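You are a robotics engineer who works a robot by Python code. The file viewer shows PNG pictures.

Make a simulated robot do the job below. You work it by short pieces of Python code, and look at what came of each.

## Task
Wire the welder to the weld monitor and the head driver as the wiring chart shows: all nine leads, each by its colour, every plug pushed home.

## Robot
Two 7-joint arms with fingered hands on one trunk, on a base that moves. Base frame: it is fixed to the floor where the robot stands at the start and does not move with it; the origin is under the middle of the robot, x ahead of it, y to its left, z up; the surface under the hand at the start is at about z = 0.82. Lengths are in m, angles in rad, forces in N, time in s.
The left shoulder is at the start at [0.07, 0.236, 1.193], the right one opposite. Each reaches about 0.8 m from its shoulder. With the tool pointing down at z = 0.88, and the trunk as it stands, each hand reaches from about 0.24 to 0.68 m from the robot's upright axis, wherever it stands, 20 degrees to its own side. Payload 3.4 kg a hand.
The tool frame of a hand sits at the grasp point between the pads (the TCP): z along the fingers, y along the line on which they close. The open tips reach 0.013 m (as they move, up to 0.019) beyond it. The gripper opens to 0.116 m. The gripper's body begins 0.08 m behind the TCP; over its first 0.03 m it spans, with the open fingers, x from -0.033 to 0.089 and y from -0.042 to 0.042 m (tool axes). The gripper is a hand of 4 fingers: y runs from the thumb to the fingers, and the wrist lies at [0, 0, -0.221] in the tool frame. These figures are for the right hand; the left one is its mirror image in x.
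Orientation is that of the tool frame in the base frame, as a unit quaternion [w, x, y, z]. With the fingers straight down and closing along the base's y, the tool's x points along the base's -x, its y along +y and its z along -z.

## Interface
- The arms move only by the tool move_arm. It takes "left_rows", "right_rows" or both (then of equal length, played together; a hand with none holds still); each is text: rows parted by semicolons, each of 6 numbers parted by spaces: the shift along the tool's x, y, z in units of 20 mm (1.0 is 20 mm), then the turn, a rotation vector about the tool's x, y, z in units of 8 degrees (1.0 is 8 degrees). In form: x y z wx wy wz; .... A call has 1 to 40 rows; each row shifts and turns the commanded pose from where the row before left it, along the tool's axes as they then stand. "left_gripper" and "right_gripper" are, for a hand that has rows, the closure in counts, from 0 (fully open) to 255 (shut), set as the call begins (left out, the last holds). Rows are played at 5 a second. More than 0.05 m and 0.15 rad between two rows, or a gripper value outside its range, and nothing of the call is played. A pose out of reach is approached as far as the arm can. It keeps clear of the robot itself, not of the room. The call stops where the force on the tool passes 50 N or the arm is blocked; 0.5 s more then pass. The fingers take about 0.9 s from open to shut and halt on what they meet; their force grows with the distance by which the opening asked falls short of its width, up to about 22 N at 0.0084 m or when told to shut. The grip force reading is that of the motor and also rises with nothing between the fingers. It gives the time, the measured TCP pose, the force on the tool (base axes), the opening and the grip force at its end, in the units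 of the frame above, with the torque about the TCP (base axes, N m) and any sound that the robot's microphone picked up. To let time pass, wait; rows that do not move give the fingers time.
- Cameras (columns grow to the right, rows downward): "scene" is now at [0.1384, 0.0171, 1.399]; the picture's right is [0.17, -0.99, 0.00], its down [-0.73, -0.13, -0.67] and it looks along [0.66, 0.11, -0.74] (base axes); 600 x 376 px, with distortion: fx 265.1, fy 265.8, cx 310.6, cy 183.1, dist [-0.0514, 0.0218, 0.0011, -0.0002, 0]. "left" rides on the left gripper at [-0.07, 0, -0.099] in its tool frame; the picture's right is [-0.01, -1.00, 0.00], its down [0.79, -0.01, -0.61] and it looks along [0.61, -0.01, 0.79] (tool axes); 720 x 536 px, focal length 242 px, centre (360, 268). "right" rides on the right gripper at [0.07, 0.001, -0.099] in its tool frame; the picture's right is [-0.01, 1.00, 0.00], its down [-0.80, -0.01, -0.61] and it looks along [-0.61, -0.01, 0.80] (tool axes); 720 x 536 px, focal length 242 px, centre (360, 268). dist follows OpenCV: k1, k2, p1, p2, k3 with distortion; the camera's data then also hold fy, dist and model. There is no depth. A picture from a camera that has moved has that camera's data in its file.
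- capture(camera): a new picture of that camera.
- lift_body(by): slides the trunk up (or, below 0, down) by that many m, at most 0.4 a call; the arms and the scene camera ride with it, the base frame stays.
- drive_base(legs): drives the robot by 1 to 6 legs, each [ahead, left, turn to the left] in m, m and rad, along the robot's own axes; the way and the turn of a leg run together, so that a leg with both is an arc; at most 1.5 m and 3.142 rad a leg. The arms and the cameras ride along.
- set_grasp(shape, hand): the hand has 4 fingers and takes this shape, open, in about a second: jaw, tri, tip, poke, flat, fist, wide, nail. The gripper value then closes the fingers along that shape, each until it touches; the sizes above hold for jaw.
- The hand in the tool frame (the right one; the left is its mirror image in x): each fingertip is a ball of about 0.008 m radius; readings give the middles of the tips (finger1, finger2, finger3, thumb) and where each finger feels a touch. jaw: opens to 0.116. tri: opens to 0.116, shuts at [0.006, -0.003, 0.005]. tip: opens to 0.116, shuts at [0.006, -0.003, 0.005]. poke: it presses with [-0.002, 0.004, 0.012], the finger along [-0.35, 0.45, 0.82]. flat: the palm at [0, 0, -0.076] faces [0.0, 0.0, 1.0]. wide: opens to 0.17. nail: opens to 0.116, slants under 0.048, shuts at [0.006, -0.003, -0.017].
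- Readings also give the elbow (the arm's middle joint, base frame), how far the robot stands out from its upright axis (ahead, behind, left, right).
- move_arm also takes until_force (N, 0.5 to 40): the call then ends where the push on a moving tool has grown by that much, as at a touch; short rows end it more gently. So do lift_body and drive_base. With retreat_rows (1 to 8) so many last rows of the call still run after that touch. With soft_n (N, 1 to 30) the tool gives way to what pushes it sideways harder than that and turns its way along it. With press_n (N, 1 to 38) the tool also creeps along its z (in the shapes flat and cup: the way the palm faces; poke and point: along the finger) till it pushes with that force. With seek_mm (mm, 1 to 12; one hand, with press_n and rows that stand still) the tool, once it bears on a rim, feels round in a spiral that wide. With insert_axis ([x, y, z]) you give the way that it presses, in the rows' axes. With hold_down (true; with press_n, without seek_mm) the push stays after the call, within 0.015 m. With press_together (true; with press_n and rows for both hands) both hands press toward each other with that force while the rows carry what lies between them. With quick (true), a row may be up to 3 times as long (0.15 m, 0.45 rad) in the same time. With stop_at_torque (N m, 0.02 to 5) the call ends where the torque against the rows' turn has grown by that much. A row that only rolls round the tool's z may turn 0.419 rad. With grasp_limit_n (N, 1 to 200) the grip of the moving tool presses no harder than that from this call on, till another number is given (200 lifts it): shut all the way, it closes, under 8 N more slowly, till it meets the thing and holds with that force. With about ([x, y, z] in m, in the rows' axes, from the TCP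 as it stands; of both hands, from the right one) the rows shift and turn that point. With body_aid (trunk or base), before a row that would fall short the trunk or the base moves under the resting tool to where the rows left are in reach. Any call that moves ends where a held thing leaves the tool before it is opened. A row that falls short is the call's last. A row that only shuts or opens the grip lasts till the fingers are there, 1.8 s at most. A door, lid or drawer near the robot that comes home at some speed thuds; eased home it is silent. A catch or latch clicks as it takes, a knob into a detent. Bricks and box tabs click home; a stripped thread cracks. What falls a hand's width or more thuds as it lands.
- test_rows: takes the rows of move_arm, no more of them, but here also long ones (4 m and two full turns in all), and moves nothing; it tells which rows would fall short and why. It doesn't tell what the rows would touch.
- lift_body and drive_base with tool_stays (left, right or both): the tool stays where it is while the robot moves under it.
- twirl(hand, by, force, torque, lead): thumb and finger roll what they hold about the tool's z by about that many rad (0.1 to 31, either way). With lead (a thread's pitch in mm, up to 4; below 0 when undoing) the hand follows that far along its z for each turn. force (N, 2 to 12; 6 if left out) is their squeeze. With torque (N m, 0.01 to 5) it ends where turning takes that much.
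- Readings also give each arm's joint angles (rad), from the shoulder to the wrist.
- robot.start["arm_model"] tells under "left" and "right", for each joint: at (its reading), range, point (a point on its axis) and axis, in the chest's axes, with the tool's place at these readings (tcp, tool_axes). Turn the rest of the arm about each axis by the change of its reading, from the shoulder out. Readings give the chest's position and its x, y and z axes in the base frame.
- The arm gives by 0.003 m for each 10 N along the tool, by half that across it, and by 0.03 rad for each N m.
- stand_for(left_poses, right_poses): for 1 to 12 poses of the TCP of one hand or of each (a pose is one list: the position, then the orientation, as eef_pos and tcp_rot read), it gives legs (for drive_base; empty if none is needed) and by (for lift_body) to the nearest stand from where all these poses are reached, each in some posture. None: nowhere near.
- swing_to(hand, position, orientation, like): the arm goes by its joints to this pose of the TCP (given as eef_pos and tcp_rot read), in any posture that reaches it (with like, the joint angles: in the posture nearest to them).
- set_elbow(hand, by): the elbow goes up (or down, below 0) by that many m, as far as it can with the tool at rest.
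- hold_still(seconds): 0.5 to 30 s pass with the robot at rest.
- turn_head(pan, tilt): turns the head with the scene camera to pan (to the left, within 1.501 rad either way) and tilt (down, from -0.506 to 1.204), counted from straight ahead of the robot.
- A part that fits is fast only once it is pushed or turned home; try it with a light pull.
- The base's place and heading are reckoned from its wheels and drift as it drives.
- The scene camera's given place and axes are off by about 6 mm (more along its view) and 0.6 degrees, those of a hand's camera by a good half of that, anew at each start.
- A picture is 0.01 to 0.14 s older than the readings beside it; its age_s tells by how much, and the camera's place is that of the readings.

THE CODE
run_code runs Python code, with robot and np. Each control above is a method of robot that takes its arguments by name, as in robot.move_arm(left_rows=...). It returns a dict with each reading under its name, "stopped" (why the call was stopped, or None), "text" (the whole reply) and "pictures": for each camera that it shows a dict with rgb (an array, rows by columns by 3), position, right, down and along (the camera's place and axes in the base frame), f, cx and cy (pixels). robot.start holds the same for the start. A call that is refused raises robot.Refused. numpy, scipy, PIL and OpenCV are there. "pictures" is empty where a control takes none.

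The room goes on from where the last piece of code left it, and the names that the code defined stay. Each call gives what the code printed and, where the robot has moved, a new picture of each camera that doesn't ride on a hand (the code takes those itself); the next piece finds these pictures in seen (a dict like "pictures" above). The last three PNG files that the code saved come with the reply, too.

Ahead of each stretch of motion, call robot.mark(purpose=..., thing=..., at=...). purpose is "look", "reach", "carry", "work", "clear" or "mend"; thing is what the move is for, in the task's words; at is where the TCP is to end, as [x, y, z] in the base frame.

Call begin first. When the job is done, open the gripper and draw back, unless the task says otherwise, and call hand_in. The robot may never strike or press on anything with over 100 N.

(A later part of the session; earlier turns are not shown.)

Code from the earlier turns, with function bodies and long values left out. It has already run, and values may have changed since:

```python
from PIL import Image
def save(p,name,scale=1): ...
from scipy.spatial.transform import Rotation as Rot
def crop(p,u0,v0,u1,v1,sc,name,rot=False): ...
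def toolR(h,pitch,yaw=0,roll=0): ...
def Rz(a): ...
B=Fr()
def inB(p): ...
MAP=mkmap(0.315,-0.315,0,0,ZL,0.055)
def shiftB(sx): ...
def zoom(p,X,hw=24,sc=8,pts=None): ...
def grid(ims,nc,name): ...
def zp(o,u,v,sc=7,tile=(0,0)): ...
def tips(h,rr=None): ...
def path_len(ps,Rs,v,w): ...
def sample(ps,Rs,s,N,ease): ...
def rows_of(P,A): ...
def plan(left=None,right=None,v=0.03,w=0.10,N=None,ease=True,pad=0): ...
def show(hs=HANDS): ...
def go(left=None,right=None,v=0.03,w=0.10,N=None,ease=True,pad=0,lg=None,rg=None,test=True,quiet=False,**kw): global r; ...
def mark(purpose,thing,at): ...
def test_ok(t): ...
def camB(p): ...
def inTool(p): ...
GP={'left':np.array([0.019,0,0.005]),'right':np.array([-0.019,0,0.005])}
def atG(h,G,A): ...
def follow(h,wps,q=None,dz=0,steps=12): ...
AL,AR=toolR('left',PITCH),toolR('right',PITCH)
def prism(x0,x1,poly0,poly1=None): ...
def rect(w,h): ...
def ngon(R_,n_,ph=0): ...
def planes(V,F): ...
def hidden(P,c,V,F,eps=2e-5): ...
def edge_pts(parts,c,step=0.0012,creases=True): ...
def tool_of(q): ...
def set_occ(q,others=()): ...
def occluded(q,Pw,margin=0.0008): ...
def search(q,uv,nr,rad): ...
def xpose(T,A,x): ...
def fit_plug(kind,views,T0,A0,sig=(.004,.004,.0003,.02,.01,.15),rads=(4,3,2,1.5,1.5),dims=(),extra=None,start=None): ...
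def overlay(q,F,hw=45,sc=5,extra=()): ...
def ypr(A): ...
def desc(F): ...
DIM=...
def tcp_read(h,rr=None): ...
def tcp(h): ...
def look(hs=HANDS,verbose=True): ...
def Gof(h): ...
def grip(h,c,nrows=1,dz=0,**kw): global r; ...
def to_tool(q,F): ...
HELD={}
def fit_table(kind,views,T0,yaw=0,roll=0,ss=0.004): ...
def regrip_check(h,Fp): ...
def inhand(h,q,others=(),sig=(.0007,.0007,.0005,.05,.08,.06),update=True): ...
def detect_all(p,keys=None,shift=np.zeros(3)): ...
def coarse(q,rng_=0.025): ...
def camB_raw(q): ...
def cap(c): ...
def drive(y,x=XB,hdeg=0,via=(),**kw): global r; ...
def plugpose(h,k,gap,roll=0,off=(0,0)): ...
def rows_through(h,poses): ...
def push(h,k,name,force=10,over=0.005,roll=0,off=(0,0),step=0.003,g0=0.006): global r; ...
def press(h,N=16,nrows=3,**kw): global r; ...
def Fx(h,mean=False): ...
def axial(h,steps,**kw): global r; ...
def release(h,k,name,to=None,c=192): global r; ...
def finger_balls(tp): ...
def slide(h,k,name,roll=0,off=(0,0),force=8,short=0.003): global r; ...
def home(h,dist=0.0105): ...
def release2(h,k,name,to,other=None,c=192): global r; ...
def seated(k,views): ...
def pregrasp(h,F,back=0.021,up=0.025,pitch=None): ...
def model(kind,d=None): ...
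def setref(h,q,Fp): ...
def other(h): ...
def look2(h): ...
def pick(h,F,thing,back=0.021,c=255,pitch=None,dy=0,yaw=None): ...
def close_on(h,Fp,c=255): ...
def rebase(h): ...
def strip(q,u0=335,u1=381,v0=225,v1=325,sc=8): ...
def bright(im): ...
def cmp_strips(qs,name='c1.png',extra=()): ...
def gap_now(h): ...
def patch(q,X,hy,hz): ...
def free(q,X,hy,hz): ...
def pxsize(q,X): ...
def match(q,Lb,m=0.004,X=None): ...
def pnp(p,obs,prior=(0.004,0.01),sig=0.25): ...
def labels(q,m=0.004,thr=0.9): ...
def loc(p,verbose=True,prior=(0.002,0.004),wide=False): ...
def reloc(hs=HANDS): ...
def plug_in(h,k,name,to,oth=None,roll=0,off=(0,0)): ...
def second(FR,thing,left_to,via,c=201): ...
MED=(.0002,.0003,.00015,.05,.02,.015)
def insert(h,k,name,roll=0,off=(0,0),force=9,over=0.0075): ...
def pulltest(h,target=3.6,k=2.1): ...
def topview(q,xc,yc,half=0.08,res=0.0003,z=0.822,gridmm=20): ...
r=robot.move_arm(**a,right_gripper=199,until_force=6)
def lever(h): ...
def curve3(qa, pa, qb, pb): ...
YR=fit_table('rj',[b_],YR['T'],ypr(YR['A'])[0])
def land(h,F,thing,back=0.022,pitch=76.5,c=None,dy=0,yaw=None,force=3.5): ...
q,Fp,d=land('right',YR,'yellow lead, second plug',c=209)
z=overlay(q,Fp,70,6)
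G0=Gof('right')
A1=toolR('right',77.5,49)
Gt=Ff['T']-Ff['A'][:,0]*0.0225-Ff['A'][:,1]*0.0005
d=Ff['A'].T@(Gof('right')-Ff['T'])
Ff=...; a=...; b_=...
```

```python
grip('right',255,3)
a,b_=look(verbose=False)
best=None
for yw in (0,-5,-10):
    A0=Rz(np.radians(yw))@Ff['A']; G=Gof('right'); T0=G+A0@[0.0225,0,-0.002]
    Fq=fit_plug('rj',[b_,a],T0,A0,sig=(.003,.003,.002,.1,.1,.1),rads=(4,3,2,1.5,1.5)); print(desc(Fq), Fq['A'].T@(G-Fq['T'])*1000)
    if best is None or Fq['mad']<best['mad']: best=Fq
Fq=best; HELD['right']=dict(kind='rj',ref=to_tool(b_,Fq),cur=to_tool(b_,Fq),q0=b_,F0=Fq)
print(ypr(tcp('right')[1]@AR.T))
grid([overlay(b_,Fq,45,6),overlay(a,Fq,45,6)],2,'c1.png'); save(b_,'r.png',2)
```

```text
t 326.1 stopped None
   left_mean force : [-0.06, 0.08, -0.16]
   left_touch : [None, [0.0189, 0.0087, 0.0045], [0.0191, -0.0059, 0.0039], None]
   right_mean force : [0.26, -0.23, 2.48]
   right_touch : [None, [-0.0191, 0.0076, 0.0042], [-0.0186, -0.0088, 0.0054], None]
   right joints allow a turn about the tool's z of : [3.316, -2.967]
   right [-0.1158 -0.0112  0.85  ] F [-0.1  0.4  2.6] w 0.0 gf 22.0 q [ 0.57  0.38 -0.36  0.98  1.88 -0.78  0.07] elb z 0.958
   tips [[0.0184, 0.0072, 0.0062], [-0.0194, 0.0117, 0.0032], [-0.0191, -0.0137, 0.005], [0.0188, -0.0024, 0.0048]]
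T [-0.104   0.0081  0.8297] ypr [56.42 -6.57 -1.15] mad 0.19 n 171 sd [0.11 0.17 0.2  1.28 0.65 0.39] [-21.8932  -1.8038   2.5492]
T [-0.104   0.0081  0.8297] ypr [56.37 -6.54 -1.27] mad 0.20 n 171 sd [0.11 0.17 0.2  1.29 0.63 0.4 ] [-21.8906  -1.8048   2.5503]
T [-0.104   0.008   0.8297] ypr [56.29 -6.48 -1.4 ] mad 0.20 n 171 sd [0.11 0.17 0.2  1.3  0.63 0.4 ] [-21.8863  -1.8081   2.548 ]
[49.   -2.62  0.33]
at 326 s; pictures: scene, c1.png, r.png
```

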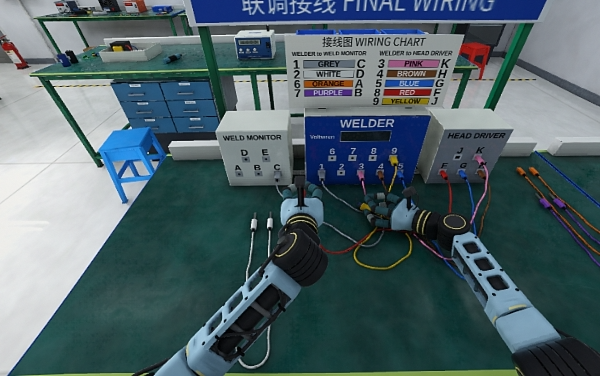

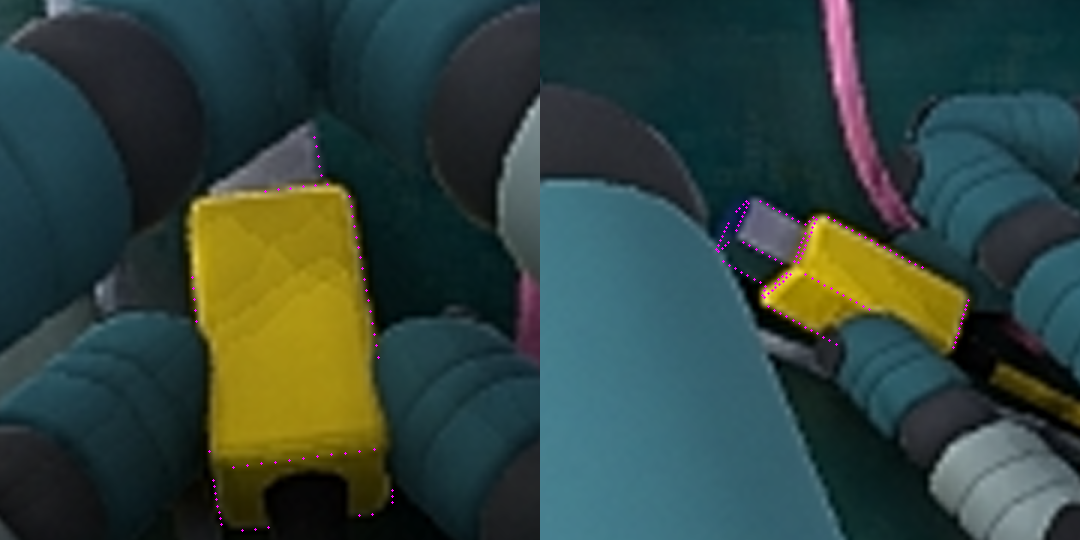

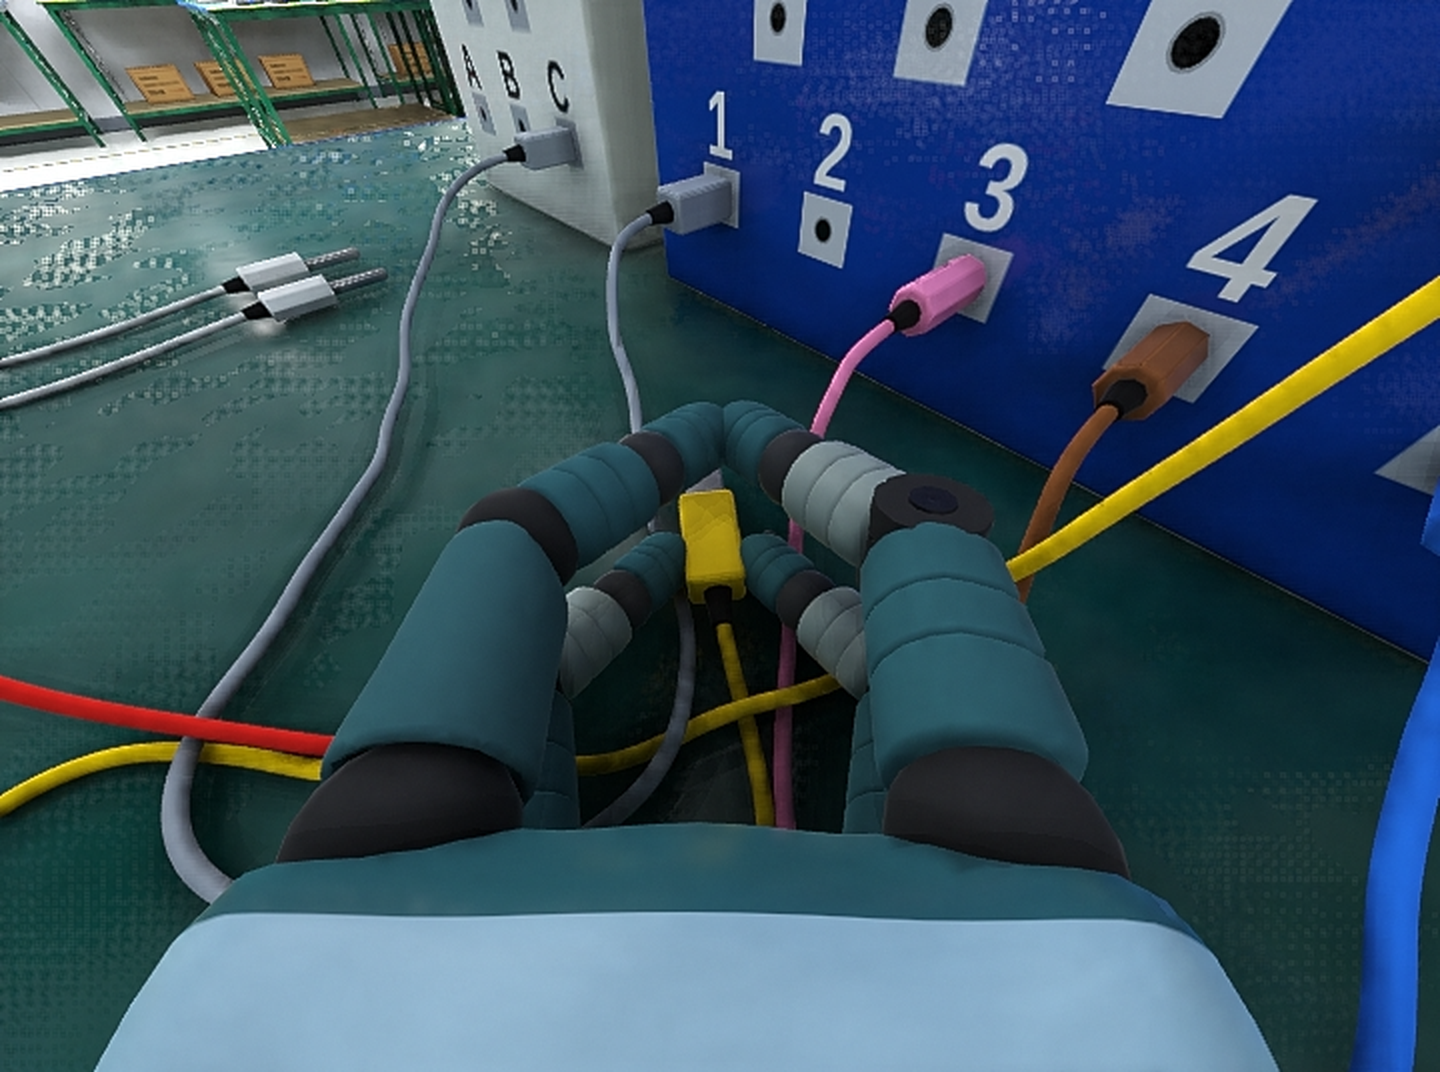

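```python
G0=Gof('right'); A0=tcp('right')[1]
wp=[atG('right',G0+[-0.003,-0.004,0.04],A0),atG('right',(-0.125,-0.03,0.92),toolR('right',75,25)),atG('right',(-0.115,-0.06,0.95),toolR('right',73,-3))]
follow('right',wp)
mark("carry","yellow lead to socket J",plugpose('right','J',0.012)[0])
go(right=wp,v=0.018,until_force=None) if False else go(right=wp,v=0.018)
a,b_=look()
F=inhand('right',b_,[a],sig=(.0005,.0005,.0003,.05,.08,.08))
save(a,'l.png',2); IM=[overlay(b_,F,45,6),overlay(a,F,45,6)]; grid(IM,2,'c1.png')
sc=cap('scene'); crop(sc,260,140,520,330,5,'c2.png')
```

```text
right [ 0.57  0.45 -0.39  1.12  1.83 -0.76  0.24] 0.0 elbow [-0.563 -0.202  0.962] wrist [-0.26  -0.18   0.937]
right [ 0.37  0.46 -0.32  1.64  0.73 -0.55  1.39] 0.0 elbow [-0.605 -0.206  0.936] wrist [-0.319 -0.12   0.997]
right [ 0.35  0.   -0.13  1.73 -0.22 -0.83  1.81] 0.0 elbow [-0.602 -0.09   0.911] wrist [-0.326 -0.049  1.034]
t 329.4 stopped None
   left_touch : [None, [0.019, 0.0099, 0.0058], [0.0187, -0.006, 0.0036], None]
   right_touch : [None, [-0.0195, 0.0073, 0.0042], [-0.017, -0.0092, 0.0052], None]
   right joints allow a turn about the tool's z of : [0.698, -6.283]
   right [-0.115  -0.0583  0.9708] F [-0.2  0.2 -0.2] w 0.0 gf 21.7 q [ 0.35  0.1  -0.2   1.76 -0.21 -0.86  1.93] elb z 0.912
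left loc 26 d [0.6 0.1 1.6] mm [ 0.    0.02 -0.04] deg res 0.038
right loc 18 d [-1.  -1.1 -0.6] mm [ 0.01  0.03 -0.1 ] deg res 0.033
right tip [-83.6004 -58.2995 952.8246] shift in hand [-0.03 -2.14  2.71] [-1.5 -6.9 -5.7] ypr [-1.29 -8.94 -2.05] mad 0.30 n 112
at 330 s; pictures: scene, l.png, c1.png, c2.png
```

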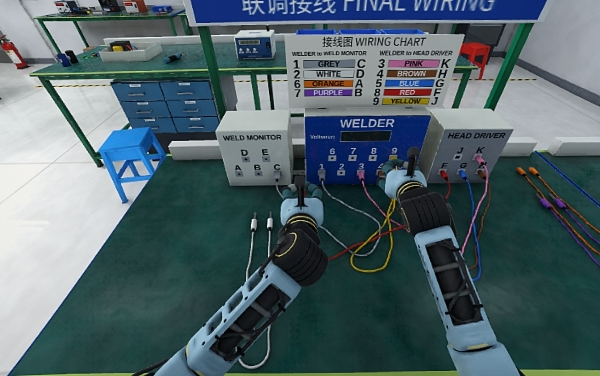

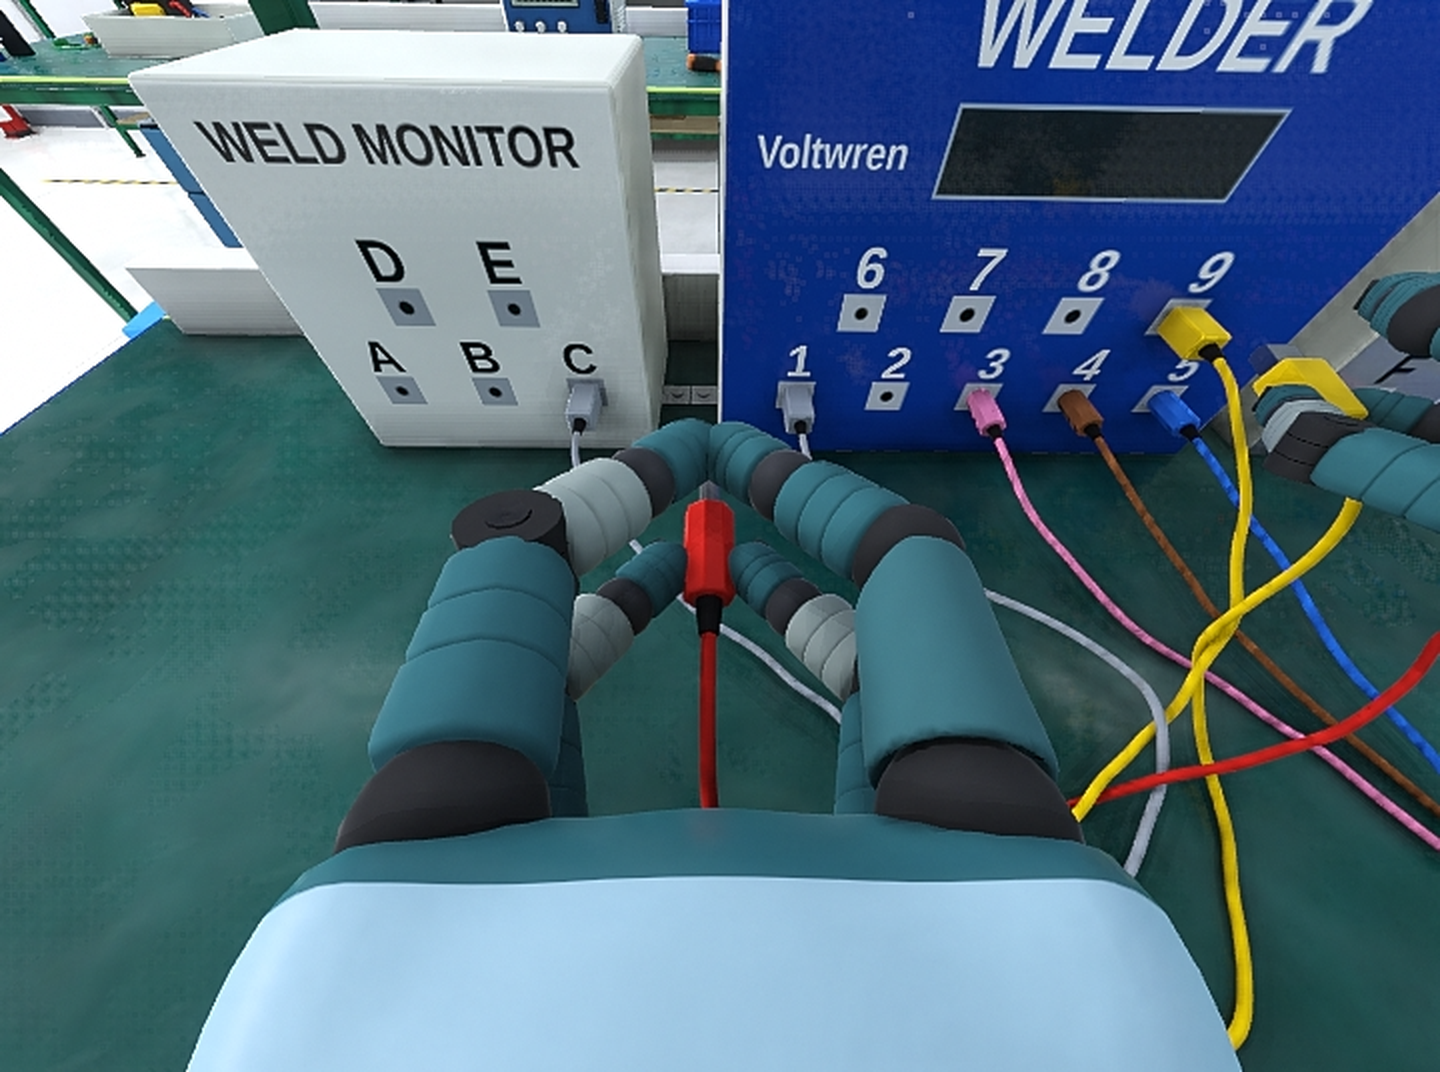

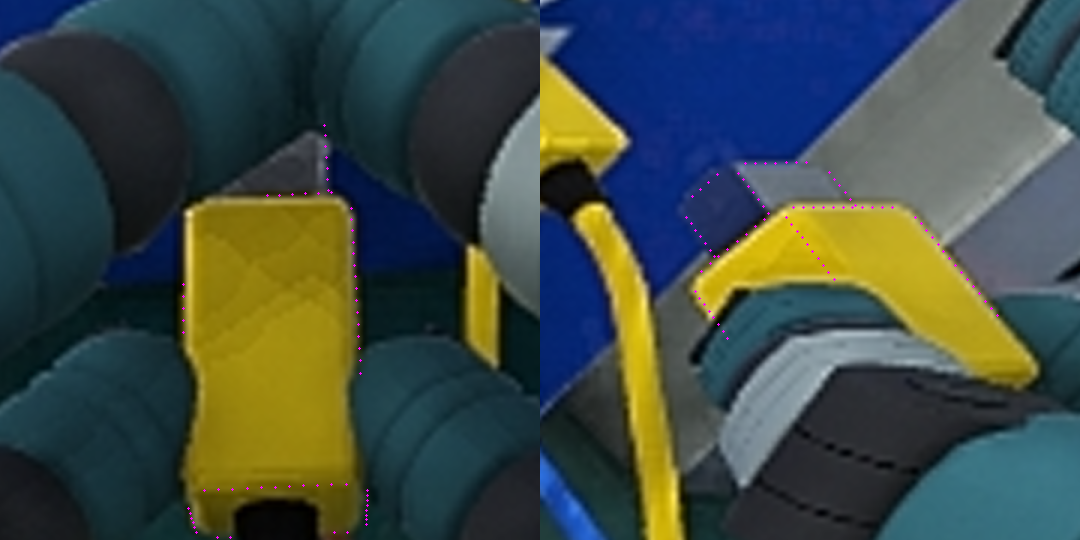

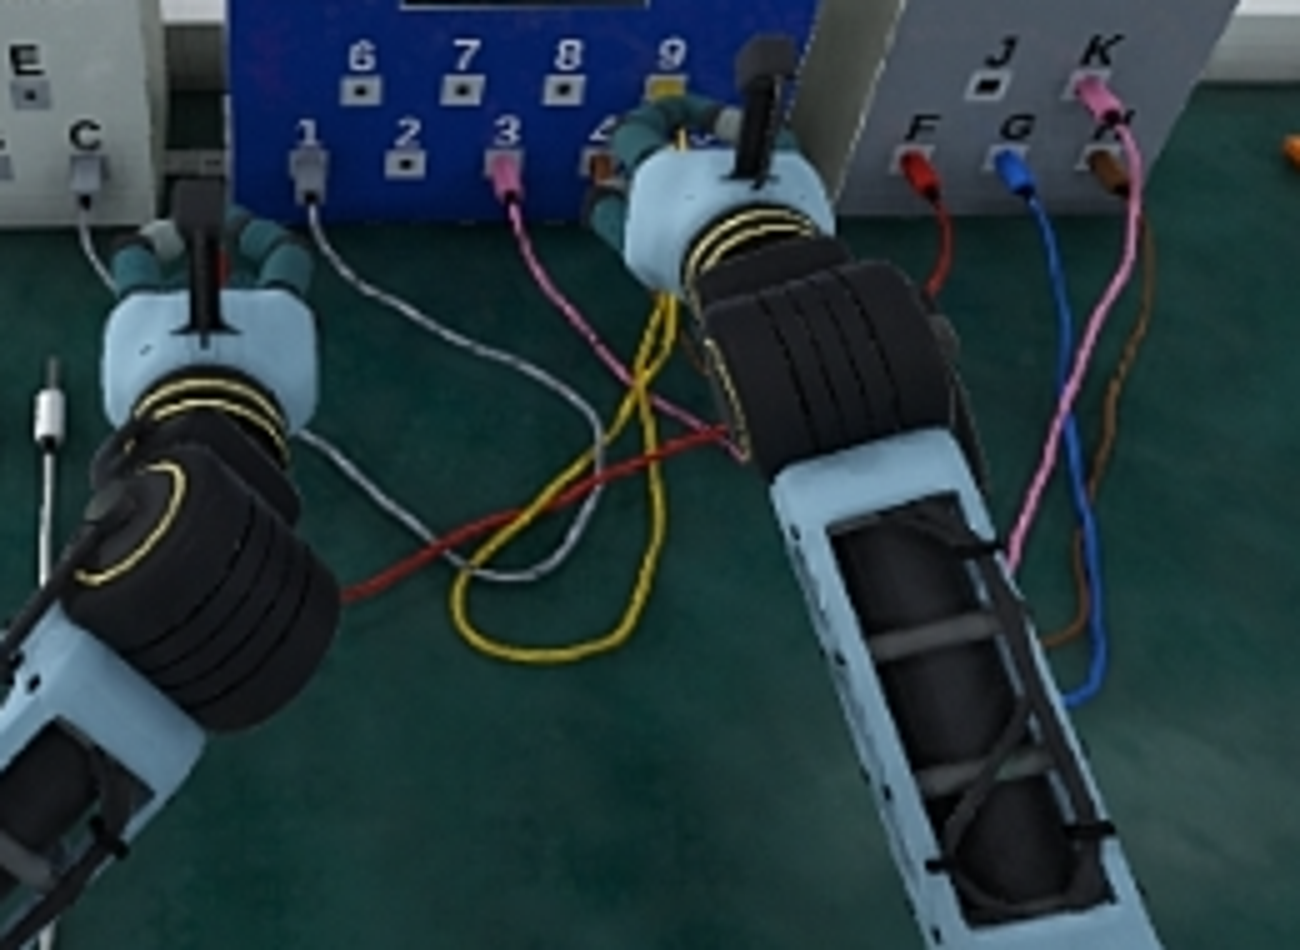

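```python
rebase('right'); HELD['right']['q0']=b_
mark("carry","yellow lead to socket J and red lead to socket 8",plugpose('right','J',0.012)[0])
drive(-0.07)
reloc(); show()
a,b_=look()
F=inhand('right',b_,[a],sig=(.0004,.0004,.0003,.05,.08,.05)); Fl=inhand('left',a,[b_],sig=(.0004,.0004,.0003,.05,.05,.05))
save(a,'l.png',2); IM=[overlay(b_,F,45,6),overlay(a,F,45,6),overlay(a,Fl,45,6),overlay(b_,Fl,45,6)]; grid(IM,2,'c1.png')
print(ypr(tcp('right')[1]@AR.T),ypr(tcp('left')[1]@AL.T))
```

```text
drive None [-0.7899 -0.0704 -0.0429] {'left_touch': [None, [0.0191, 0.0085, 0.0042], [0.0189, -0.0059, 0.004], None], 'right_touch': [None, [-0.019, 0.0066, 0.0039], [-0.0175, -0.0081, 0.0046], None]}
left loc 27 d [-1.4 -1.9  1. ] mm [ 0.01 -0.16 -0.22] deg res 0.047
right loc 11 d [-1.9 -4.8  0.4] mm [ 0.02  0.06 -0.31] deg res 0.027
B shift [-0.9239 -4.4379] -0.27 base [-0.7912 -0.0711 -0.3147]
t 331.9 stopped None
   left_touch : [None, [0.0191, 0.0085, 0.0042], [0.0189, -0.0059, 0.004], None]
   right_touch : [None, [-0.019, 0.0066, 0.0039], [-0.0175, -0.0081, 0.0046], None]
   left [-0.1874 -0.0497  0.9651] F [-0.5 -0.5 -0.1] w 0.0 gf 21.9 q [ 0.42  0.08 -0.78  1.8  -0.61 -1.12  2.47] elb z 0.9142
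   right [-0.1152 -0.2794  0.9694] F [-0.1  0.6 -0.4] w 0.0 gf 21.8 q [ 0.35  0.1  -0.2   1.76 -0.21 -0.86  1.93] elb z 0.9128
left loc 27 d [ 1.5 -0.7  0.8] mm [-0.01 -0.02 -0.02] deg res 0.046
right loc 11 d [ 0.3 -1.3  0.4] mm [ 0.02  0.06 -0.04] deg res 0.028
right tip [ -82.0419 -278.0955  951.985 ] shift in hand [-0.09 -0.26 -0.63] [ 0.2  1.2 -0.8] ypr [-2.5  -7.73 -1.69] mad 0.23 n 117
left tip [-138.2637  -46.0802  949.1287] shift in hand [ 0.03 -0.11 -0.01] [-0.3 -0.  -0.3] ypr [  0.07  -4.93 -10.16] mad 0.14 n 77
[-3.49  2.09 -0.15] [-0.16 -0.18 -0.1 ]
at 333 s; pictures: scene, l.png, c1.png
```

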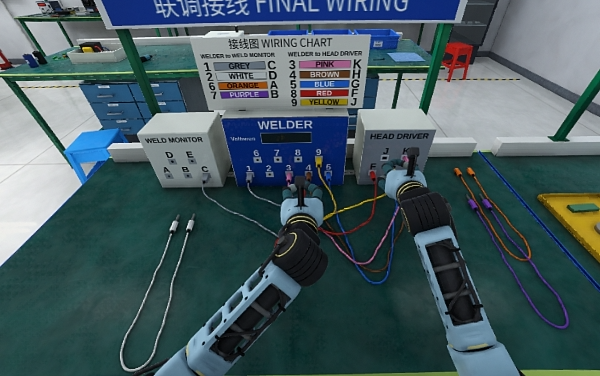

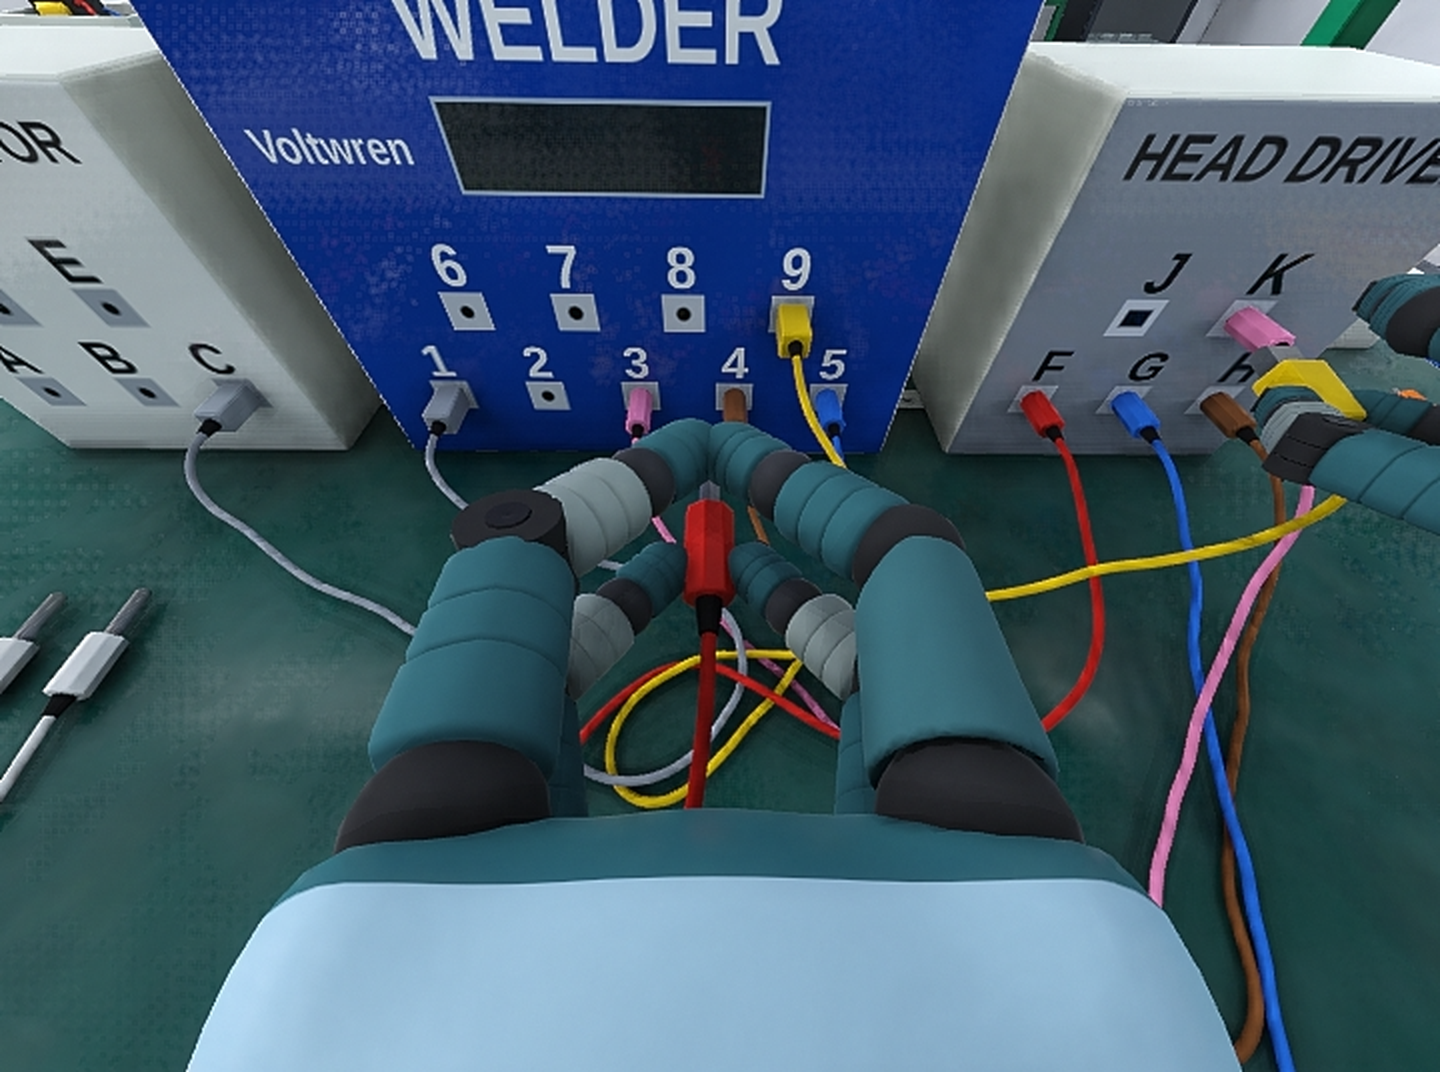

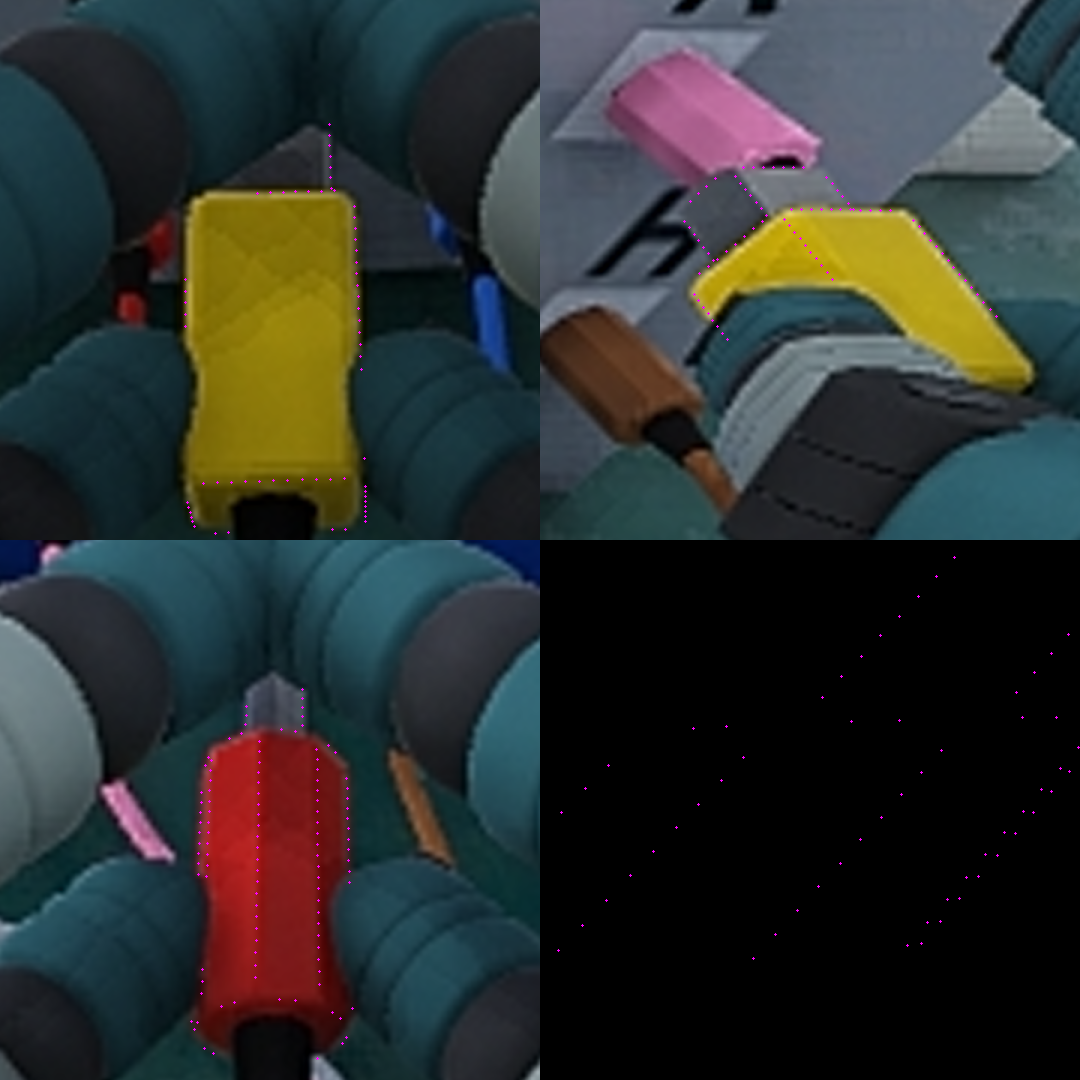

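```python
def hpitch(A): return np.degrees(np.arccos(-A[2,2]))
def flatter(h,pose,dp):
    T,A=pose; return atG(h,T+A@GP[h],Rot.from_euler('y',-dp,degrees=True).as_matrix()@A)
pp=plugpose('right','J',0.012); print(hpitch(pp[1]), pp[0])
mark("carry","yellow lead to socket J",pp[0])
go(right=[pp],v=0.016)
a,b_=look()
F=inhand('right',b_,[a],sig=(.0004,.0004,.0003,.05,.05,.04))
save(b_,'r.png',2); IM=[overlay(b_,F,45,6),overlay(a,F,30,9)]; grid(IM,2,'c1.png')
print(hpitch(tcp('right')[1]), F['A'].T@(Gof('right')-F['T'])*1000)
```

```text
65.22064087266274 [-0.0418 -0.2871  0.9456]
t 334.2 stopped None
   left_touch : [None, [0.0191, 0.0096, 0.005], [0.0183, -0.0059, 0.0048], None]
   right_touch : [None, [-0.0187, 0.0069, 0.0039], [-0.0193, -0.0083, 0.0048], None]
   right joints allow a turn about the tool's z of : [1.222, -6.283]
   right [-0.042  -0.2871  0.9461] F [-0.1  0.4 -0.5] w 0.0 gf 22.0 q [ 0.64  0.1  -0.19  1.33 -0.02 -0.82  1.82] elb z 0.9575
left loc 24 d [ 1.6 -0.6  0.8] mm [-0.02 -0.02 -0.02] deg res 0.046
right loc 4 d [ 0.6  0.1 -0.9] mm [-0.03  0.06  0.08] deg res 0.032
right tip [ -11.4624 -285.7284  924.2997] shift in hand [-0.1  -0.45 -0.34] [ 1.9  1.  -2. ] ypr [-1.17 -0.31  0.94] mad 0.31 n 97
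65.30327729485964 [-21.5319  -2.092    2.4548]
at 334 s; pictures: scene, r.png, c1.png
```

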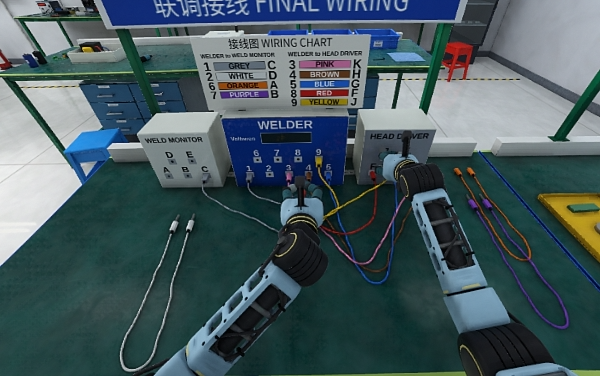

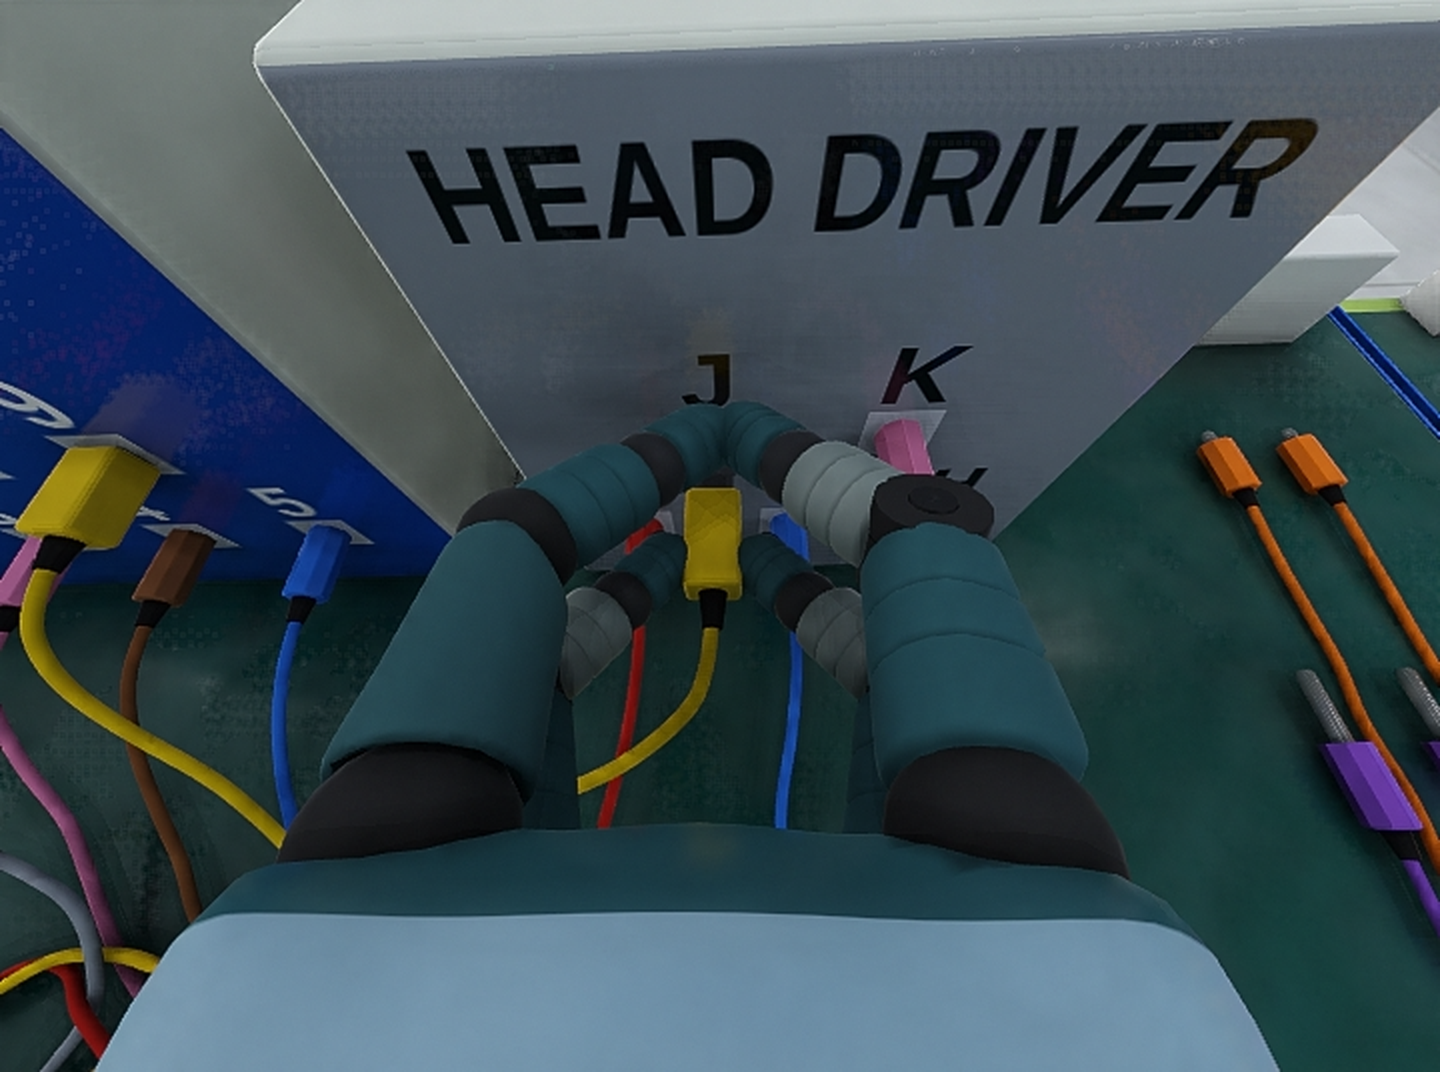

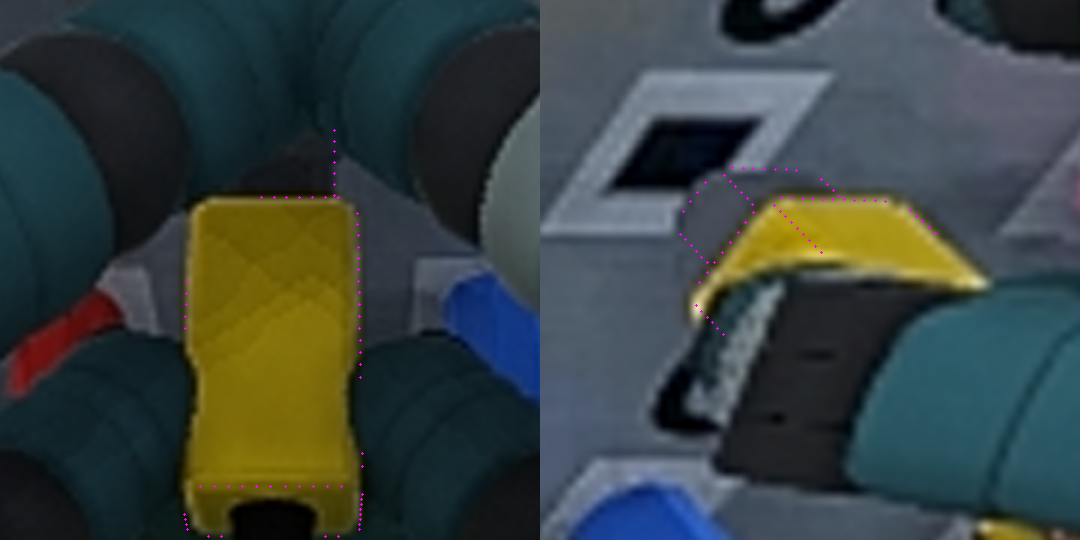

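```python
def insert2(h,k,name,pf=77.5,force=9,over=0.008,off=(0,0)):
    global r
    kind=HELD[h]['kind']; tl=DIM[kind]['tl']; short=max(0.003,tl-0.013) if kind=='jack' else 0.003
    deps=[-0.005,-0.002,0.001]+list(np.linspace(0.001,tl-short,int(np.ceil((tl-short-0.001)/0.004))+1)[1:])
    p0=hpitch(plugpose(h,k,0)[1]); tot=max(0,pf-p0); first=min(tot*0.3,3.0)
    poses=[flatter(h,plugpose(h,k,-d,0,off),first*np.clip((d-0.003)/(tl-short-0.003),0,1)) for d in deps]
    T,A=tcp(h); mid=(0.25*T+0.75*poses[0][0]); mid[0]=0.5*(T[0]+poses[0][0][0])
    mark("work",name,plugpose(h,k,-tl)[0])
    x0=tcp_read(h)[0][0]; want=poses[-1][0][0]-T[0]
    r=robot.move_arm(**{h+'_rows':'; '.join(rows_through(h,[(mid,poses[0][1])]+poses))},until_force=force); show([h])
    lag=want-(tcp_read(h)[0][0]-x0); depth=tl-short-lag; print('   depth %.1f mm'%(depth*1000))
    if depth<0.004:
        q,F=gap_now(h)
        if F['tip'][0]<0.002 or np.linalg.norm((F['tip']-MAP[k])[1:])>0.0018: return False
    d=(short+lag if r['stopped'] else short)+over
    T,A=tcp(h); rest=max(0,pf-hpitch(A)); n1=max(int(np.ceil(rest/2.5)),int(np.ceil(max(d-0.009,0)/0.004))); d1=max(d-0.009,0) if n1 else 0
    poses=[flatter(h,(T+[d1*(i+1)/n1,0,0],A),rest*(i+1)/n1) for i in range(n1)]
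    poses+=[flatter(h,(T+[d1+(d-d1)*j/3,0,0],A),rest) for j in (1,2,3,3)]
    r=robot.move_arm(**{h+'_rows':'; '.join(rows_through(h,poses))},until_force=24); show([h]); lever(h)
    return r.get('heard') is not None
ok=insert2('right','J','yellow lead, plug in J'); print(ok)
a,b_=look(); Fs=seated('J',[b_,a]); print(hpitch(tcp('right')[1]))
grid([overlay(b_,Fs,30,8),overlay(a,Fs,24,10)],2,'c1.png')
```

```text
t 336.0 stopped None
   left_touch : [None, [0.0196, 0.0086, 0.0044], [0.0186, -0.0051, 0.0038], None]
   right_touch : [None, [-0.0189, 0.0068, 0.0043], [-0.019, -0.0088, 0.0051], None]
   right joints allow a turn about the tool's z of : [1.396, -6.283]
   right [-0.0243 -0.286   0.9448] F [-6.5  1.2 -1.8] w 0.0 gf 22.5 q [ 0.69  0.09 -0.2   1.22 -0.02 -0.72  1.8 ] elb z 0.9662
   depth 7.1 mm
t 337.9 stopped None
   left_touch : [None, [0.0186, 0.0086, 0.0048], [0.019, -0.0062, 0.0049], None]
   right_touch : [None, [-0.0191, 0.007, 0.0042], [-0.0193, -0.0089, 0.0051], None]
   right joints allow a turn about the tool's z of : [1.396, -6.283]
   heard : snap
   right [-0.0221 -0.2869  0.9453] F [-16.4  -0.1  -0.3] w 0.0 gf 21.6 q [ 0.63  0.08 -0.18  1.18 -0.13 -0.47  1.88] elb z 0.9552
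   F [-16.4  -0.1  -0.3] lever z mm -20.4
True
left loc 24 d [-0.4 -0.6  0.3] mm [ 0.03 -0.1  -0.09] deg res 0.047
right loc 3 d [ 0.3 -0.4 -1.1] mm [0.04 0.16 0.02] deg res 0.011
seated J gap 0.3 mm T [-0.0003 -0.285   0.9239] ypr [-0.99 -0.24 -0.27] mad 0.09 n 91 sd [0.19 0.16 0.16 0.83 0.48 0.42]
77.10878537789047
at 338 s; pictures: scene, c1.png
```

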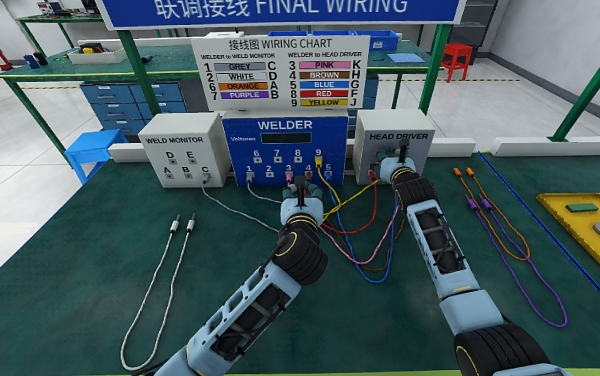

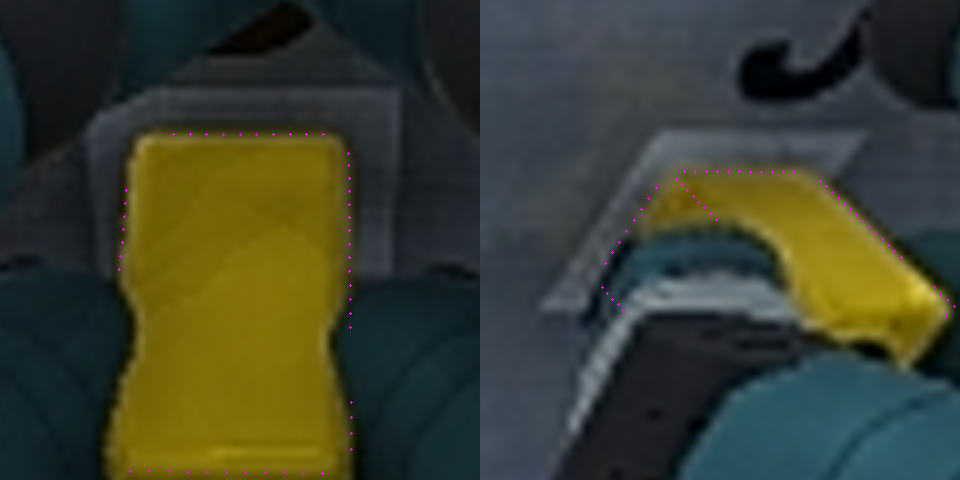

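```python
fx=pulltest('right',target=2.8)
assert fx>1.0
pp=plugpose('left','8',0.012); print(hpitch(pp[1]))
release2('right','J','yellow lead, plug in J',[atG('right',(-0.085,-0.283,0.95),AR),atG('right',(-0.19,-0.26,0.955),AR)],[pp])
a,b_=look(); Fs=seated('J',[b_]); F9=seated('9',[a,b_])
Fl=inhand('left',a,[b_],sig=MED)
IM=[overlay(b_,Fs,30,8),overlay(a,F9,30,8),overlay(a,Fl,48,5),overlay(b_,Fl,40,6)]
save(a,'l.png',2); grid(IM,2,'c1.png'); save(b_,'r.png',2); r_po=b_
```

```text
t 339.1 stopped None
   left_touch : [None, [0.0193, 0.0094, 0.0053], [0.0192, -0.006, 0.0041], None]
   right_touch : [None, [-0.0188, 0.007, 0.0031], [-0.0194, -0.0093, 0.0043], None]
   right joints allow a turn about the tool's z of : [1.222, -6.283]
   right [-0.0214 -0.2882  0.9448] F [ 1.2 -1.4  1.2] w 0.0 gf 21.6 q [ 0.61  0.08 -0.18  1.22 -0.14 -0.47  1.88] elb z 0.9517
t 339.5 stopped None
   left_touch : [None, [0.0191, 0.0094, 0.0049], [0.0194, -0.0062, 0.0042], None]
   right_touch : [None, [-0.0188, 0.0068, 0.0043], [-0.0186, -0.0092, 0.0048], None]
   right joints allow a turn about the tool's z of : [1.222, -6.283]
   right [-0.0218 -0.2883  0.9446] F [ 3.7 -1.   0.3] w 0.0 gf 21.4 q [ 0.6   0.08 -0.18  1.22 -0.14 -0.47  1.88] elb z 0.9486
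   pull 3.7 N
70.26023564046962
t 342.7 stopped None
   left_touch : [None, [0.0189, 0.0096, 0.005], [0.019, -0.0058, 0.0048], None]
   left joints allow a turn about the tool's z of : [6.283, -0.698]
   right joints allow a turn about the tool's z of : [0.524, -6.283]
   left [-0.0605 -0.0313  0.9436] F [-0.7 -0.2  0.9] w 0.0 gf 22.1 q [ 0.74 -0.03 -0.66  1.2  -0.42 -0.86  2.45] elb z 0.9726
   right [-0.1925 -0.2588  0.9742] F [ 0.1  0.3 -0.6] w 0.0276 gf 0.1 q [ 0.09  0.11 -0.22  2.09 -0.22 -0.88  1.89] elb z 0.8917
left loc 10 d [ 0.3  1.6 -0.6] mm [ 0.03 -0.16 -0.09] deg res 0.029
right loc 11 d [ 0.4 -0.4  1. ] mm [ 0.    0.1  -0.06] deg res 0.024
seated J gap 0.9 mm T [-0.0009 -0.285   0.9235] ypr [-1.04 -1.73 -1.27] mad 0.19 n 119 sd [0.82 0.18 0.36 0.77 0.73 0.5 ]
seated 9 gap 0.3 mm T [-0.0003 -0.0901  0.9235] ypr [-0.45 -1.94  0.13] mad 0.24 n 188 sd [0.18 0.13 0.14 0.63 0.45 0.48]
left tip [-12.6731 -29.5527 921.8954] shift in hand [ 0.1  -0.2  -0.54] [-0.4  1.2 -0.6] ypr [ -0.21   1.03 -10.23] mad 0.16 n 113
at 343 s; pictures: scene, l.png, c1.png, r.png
```

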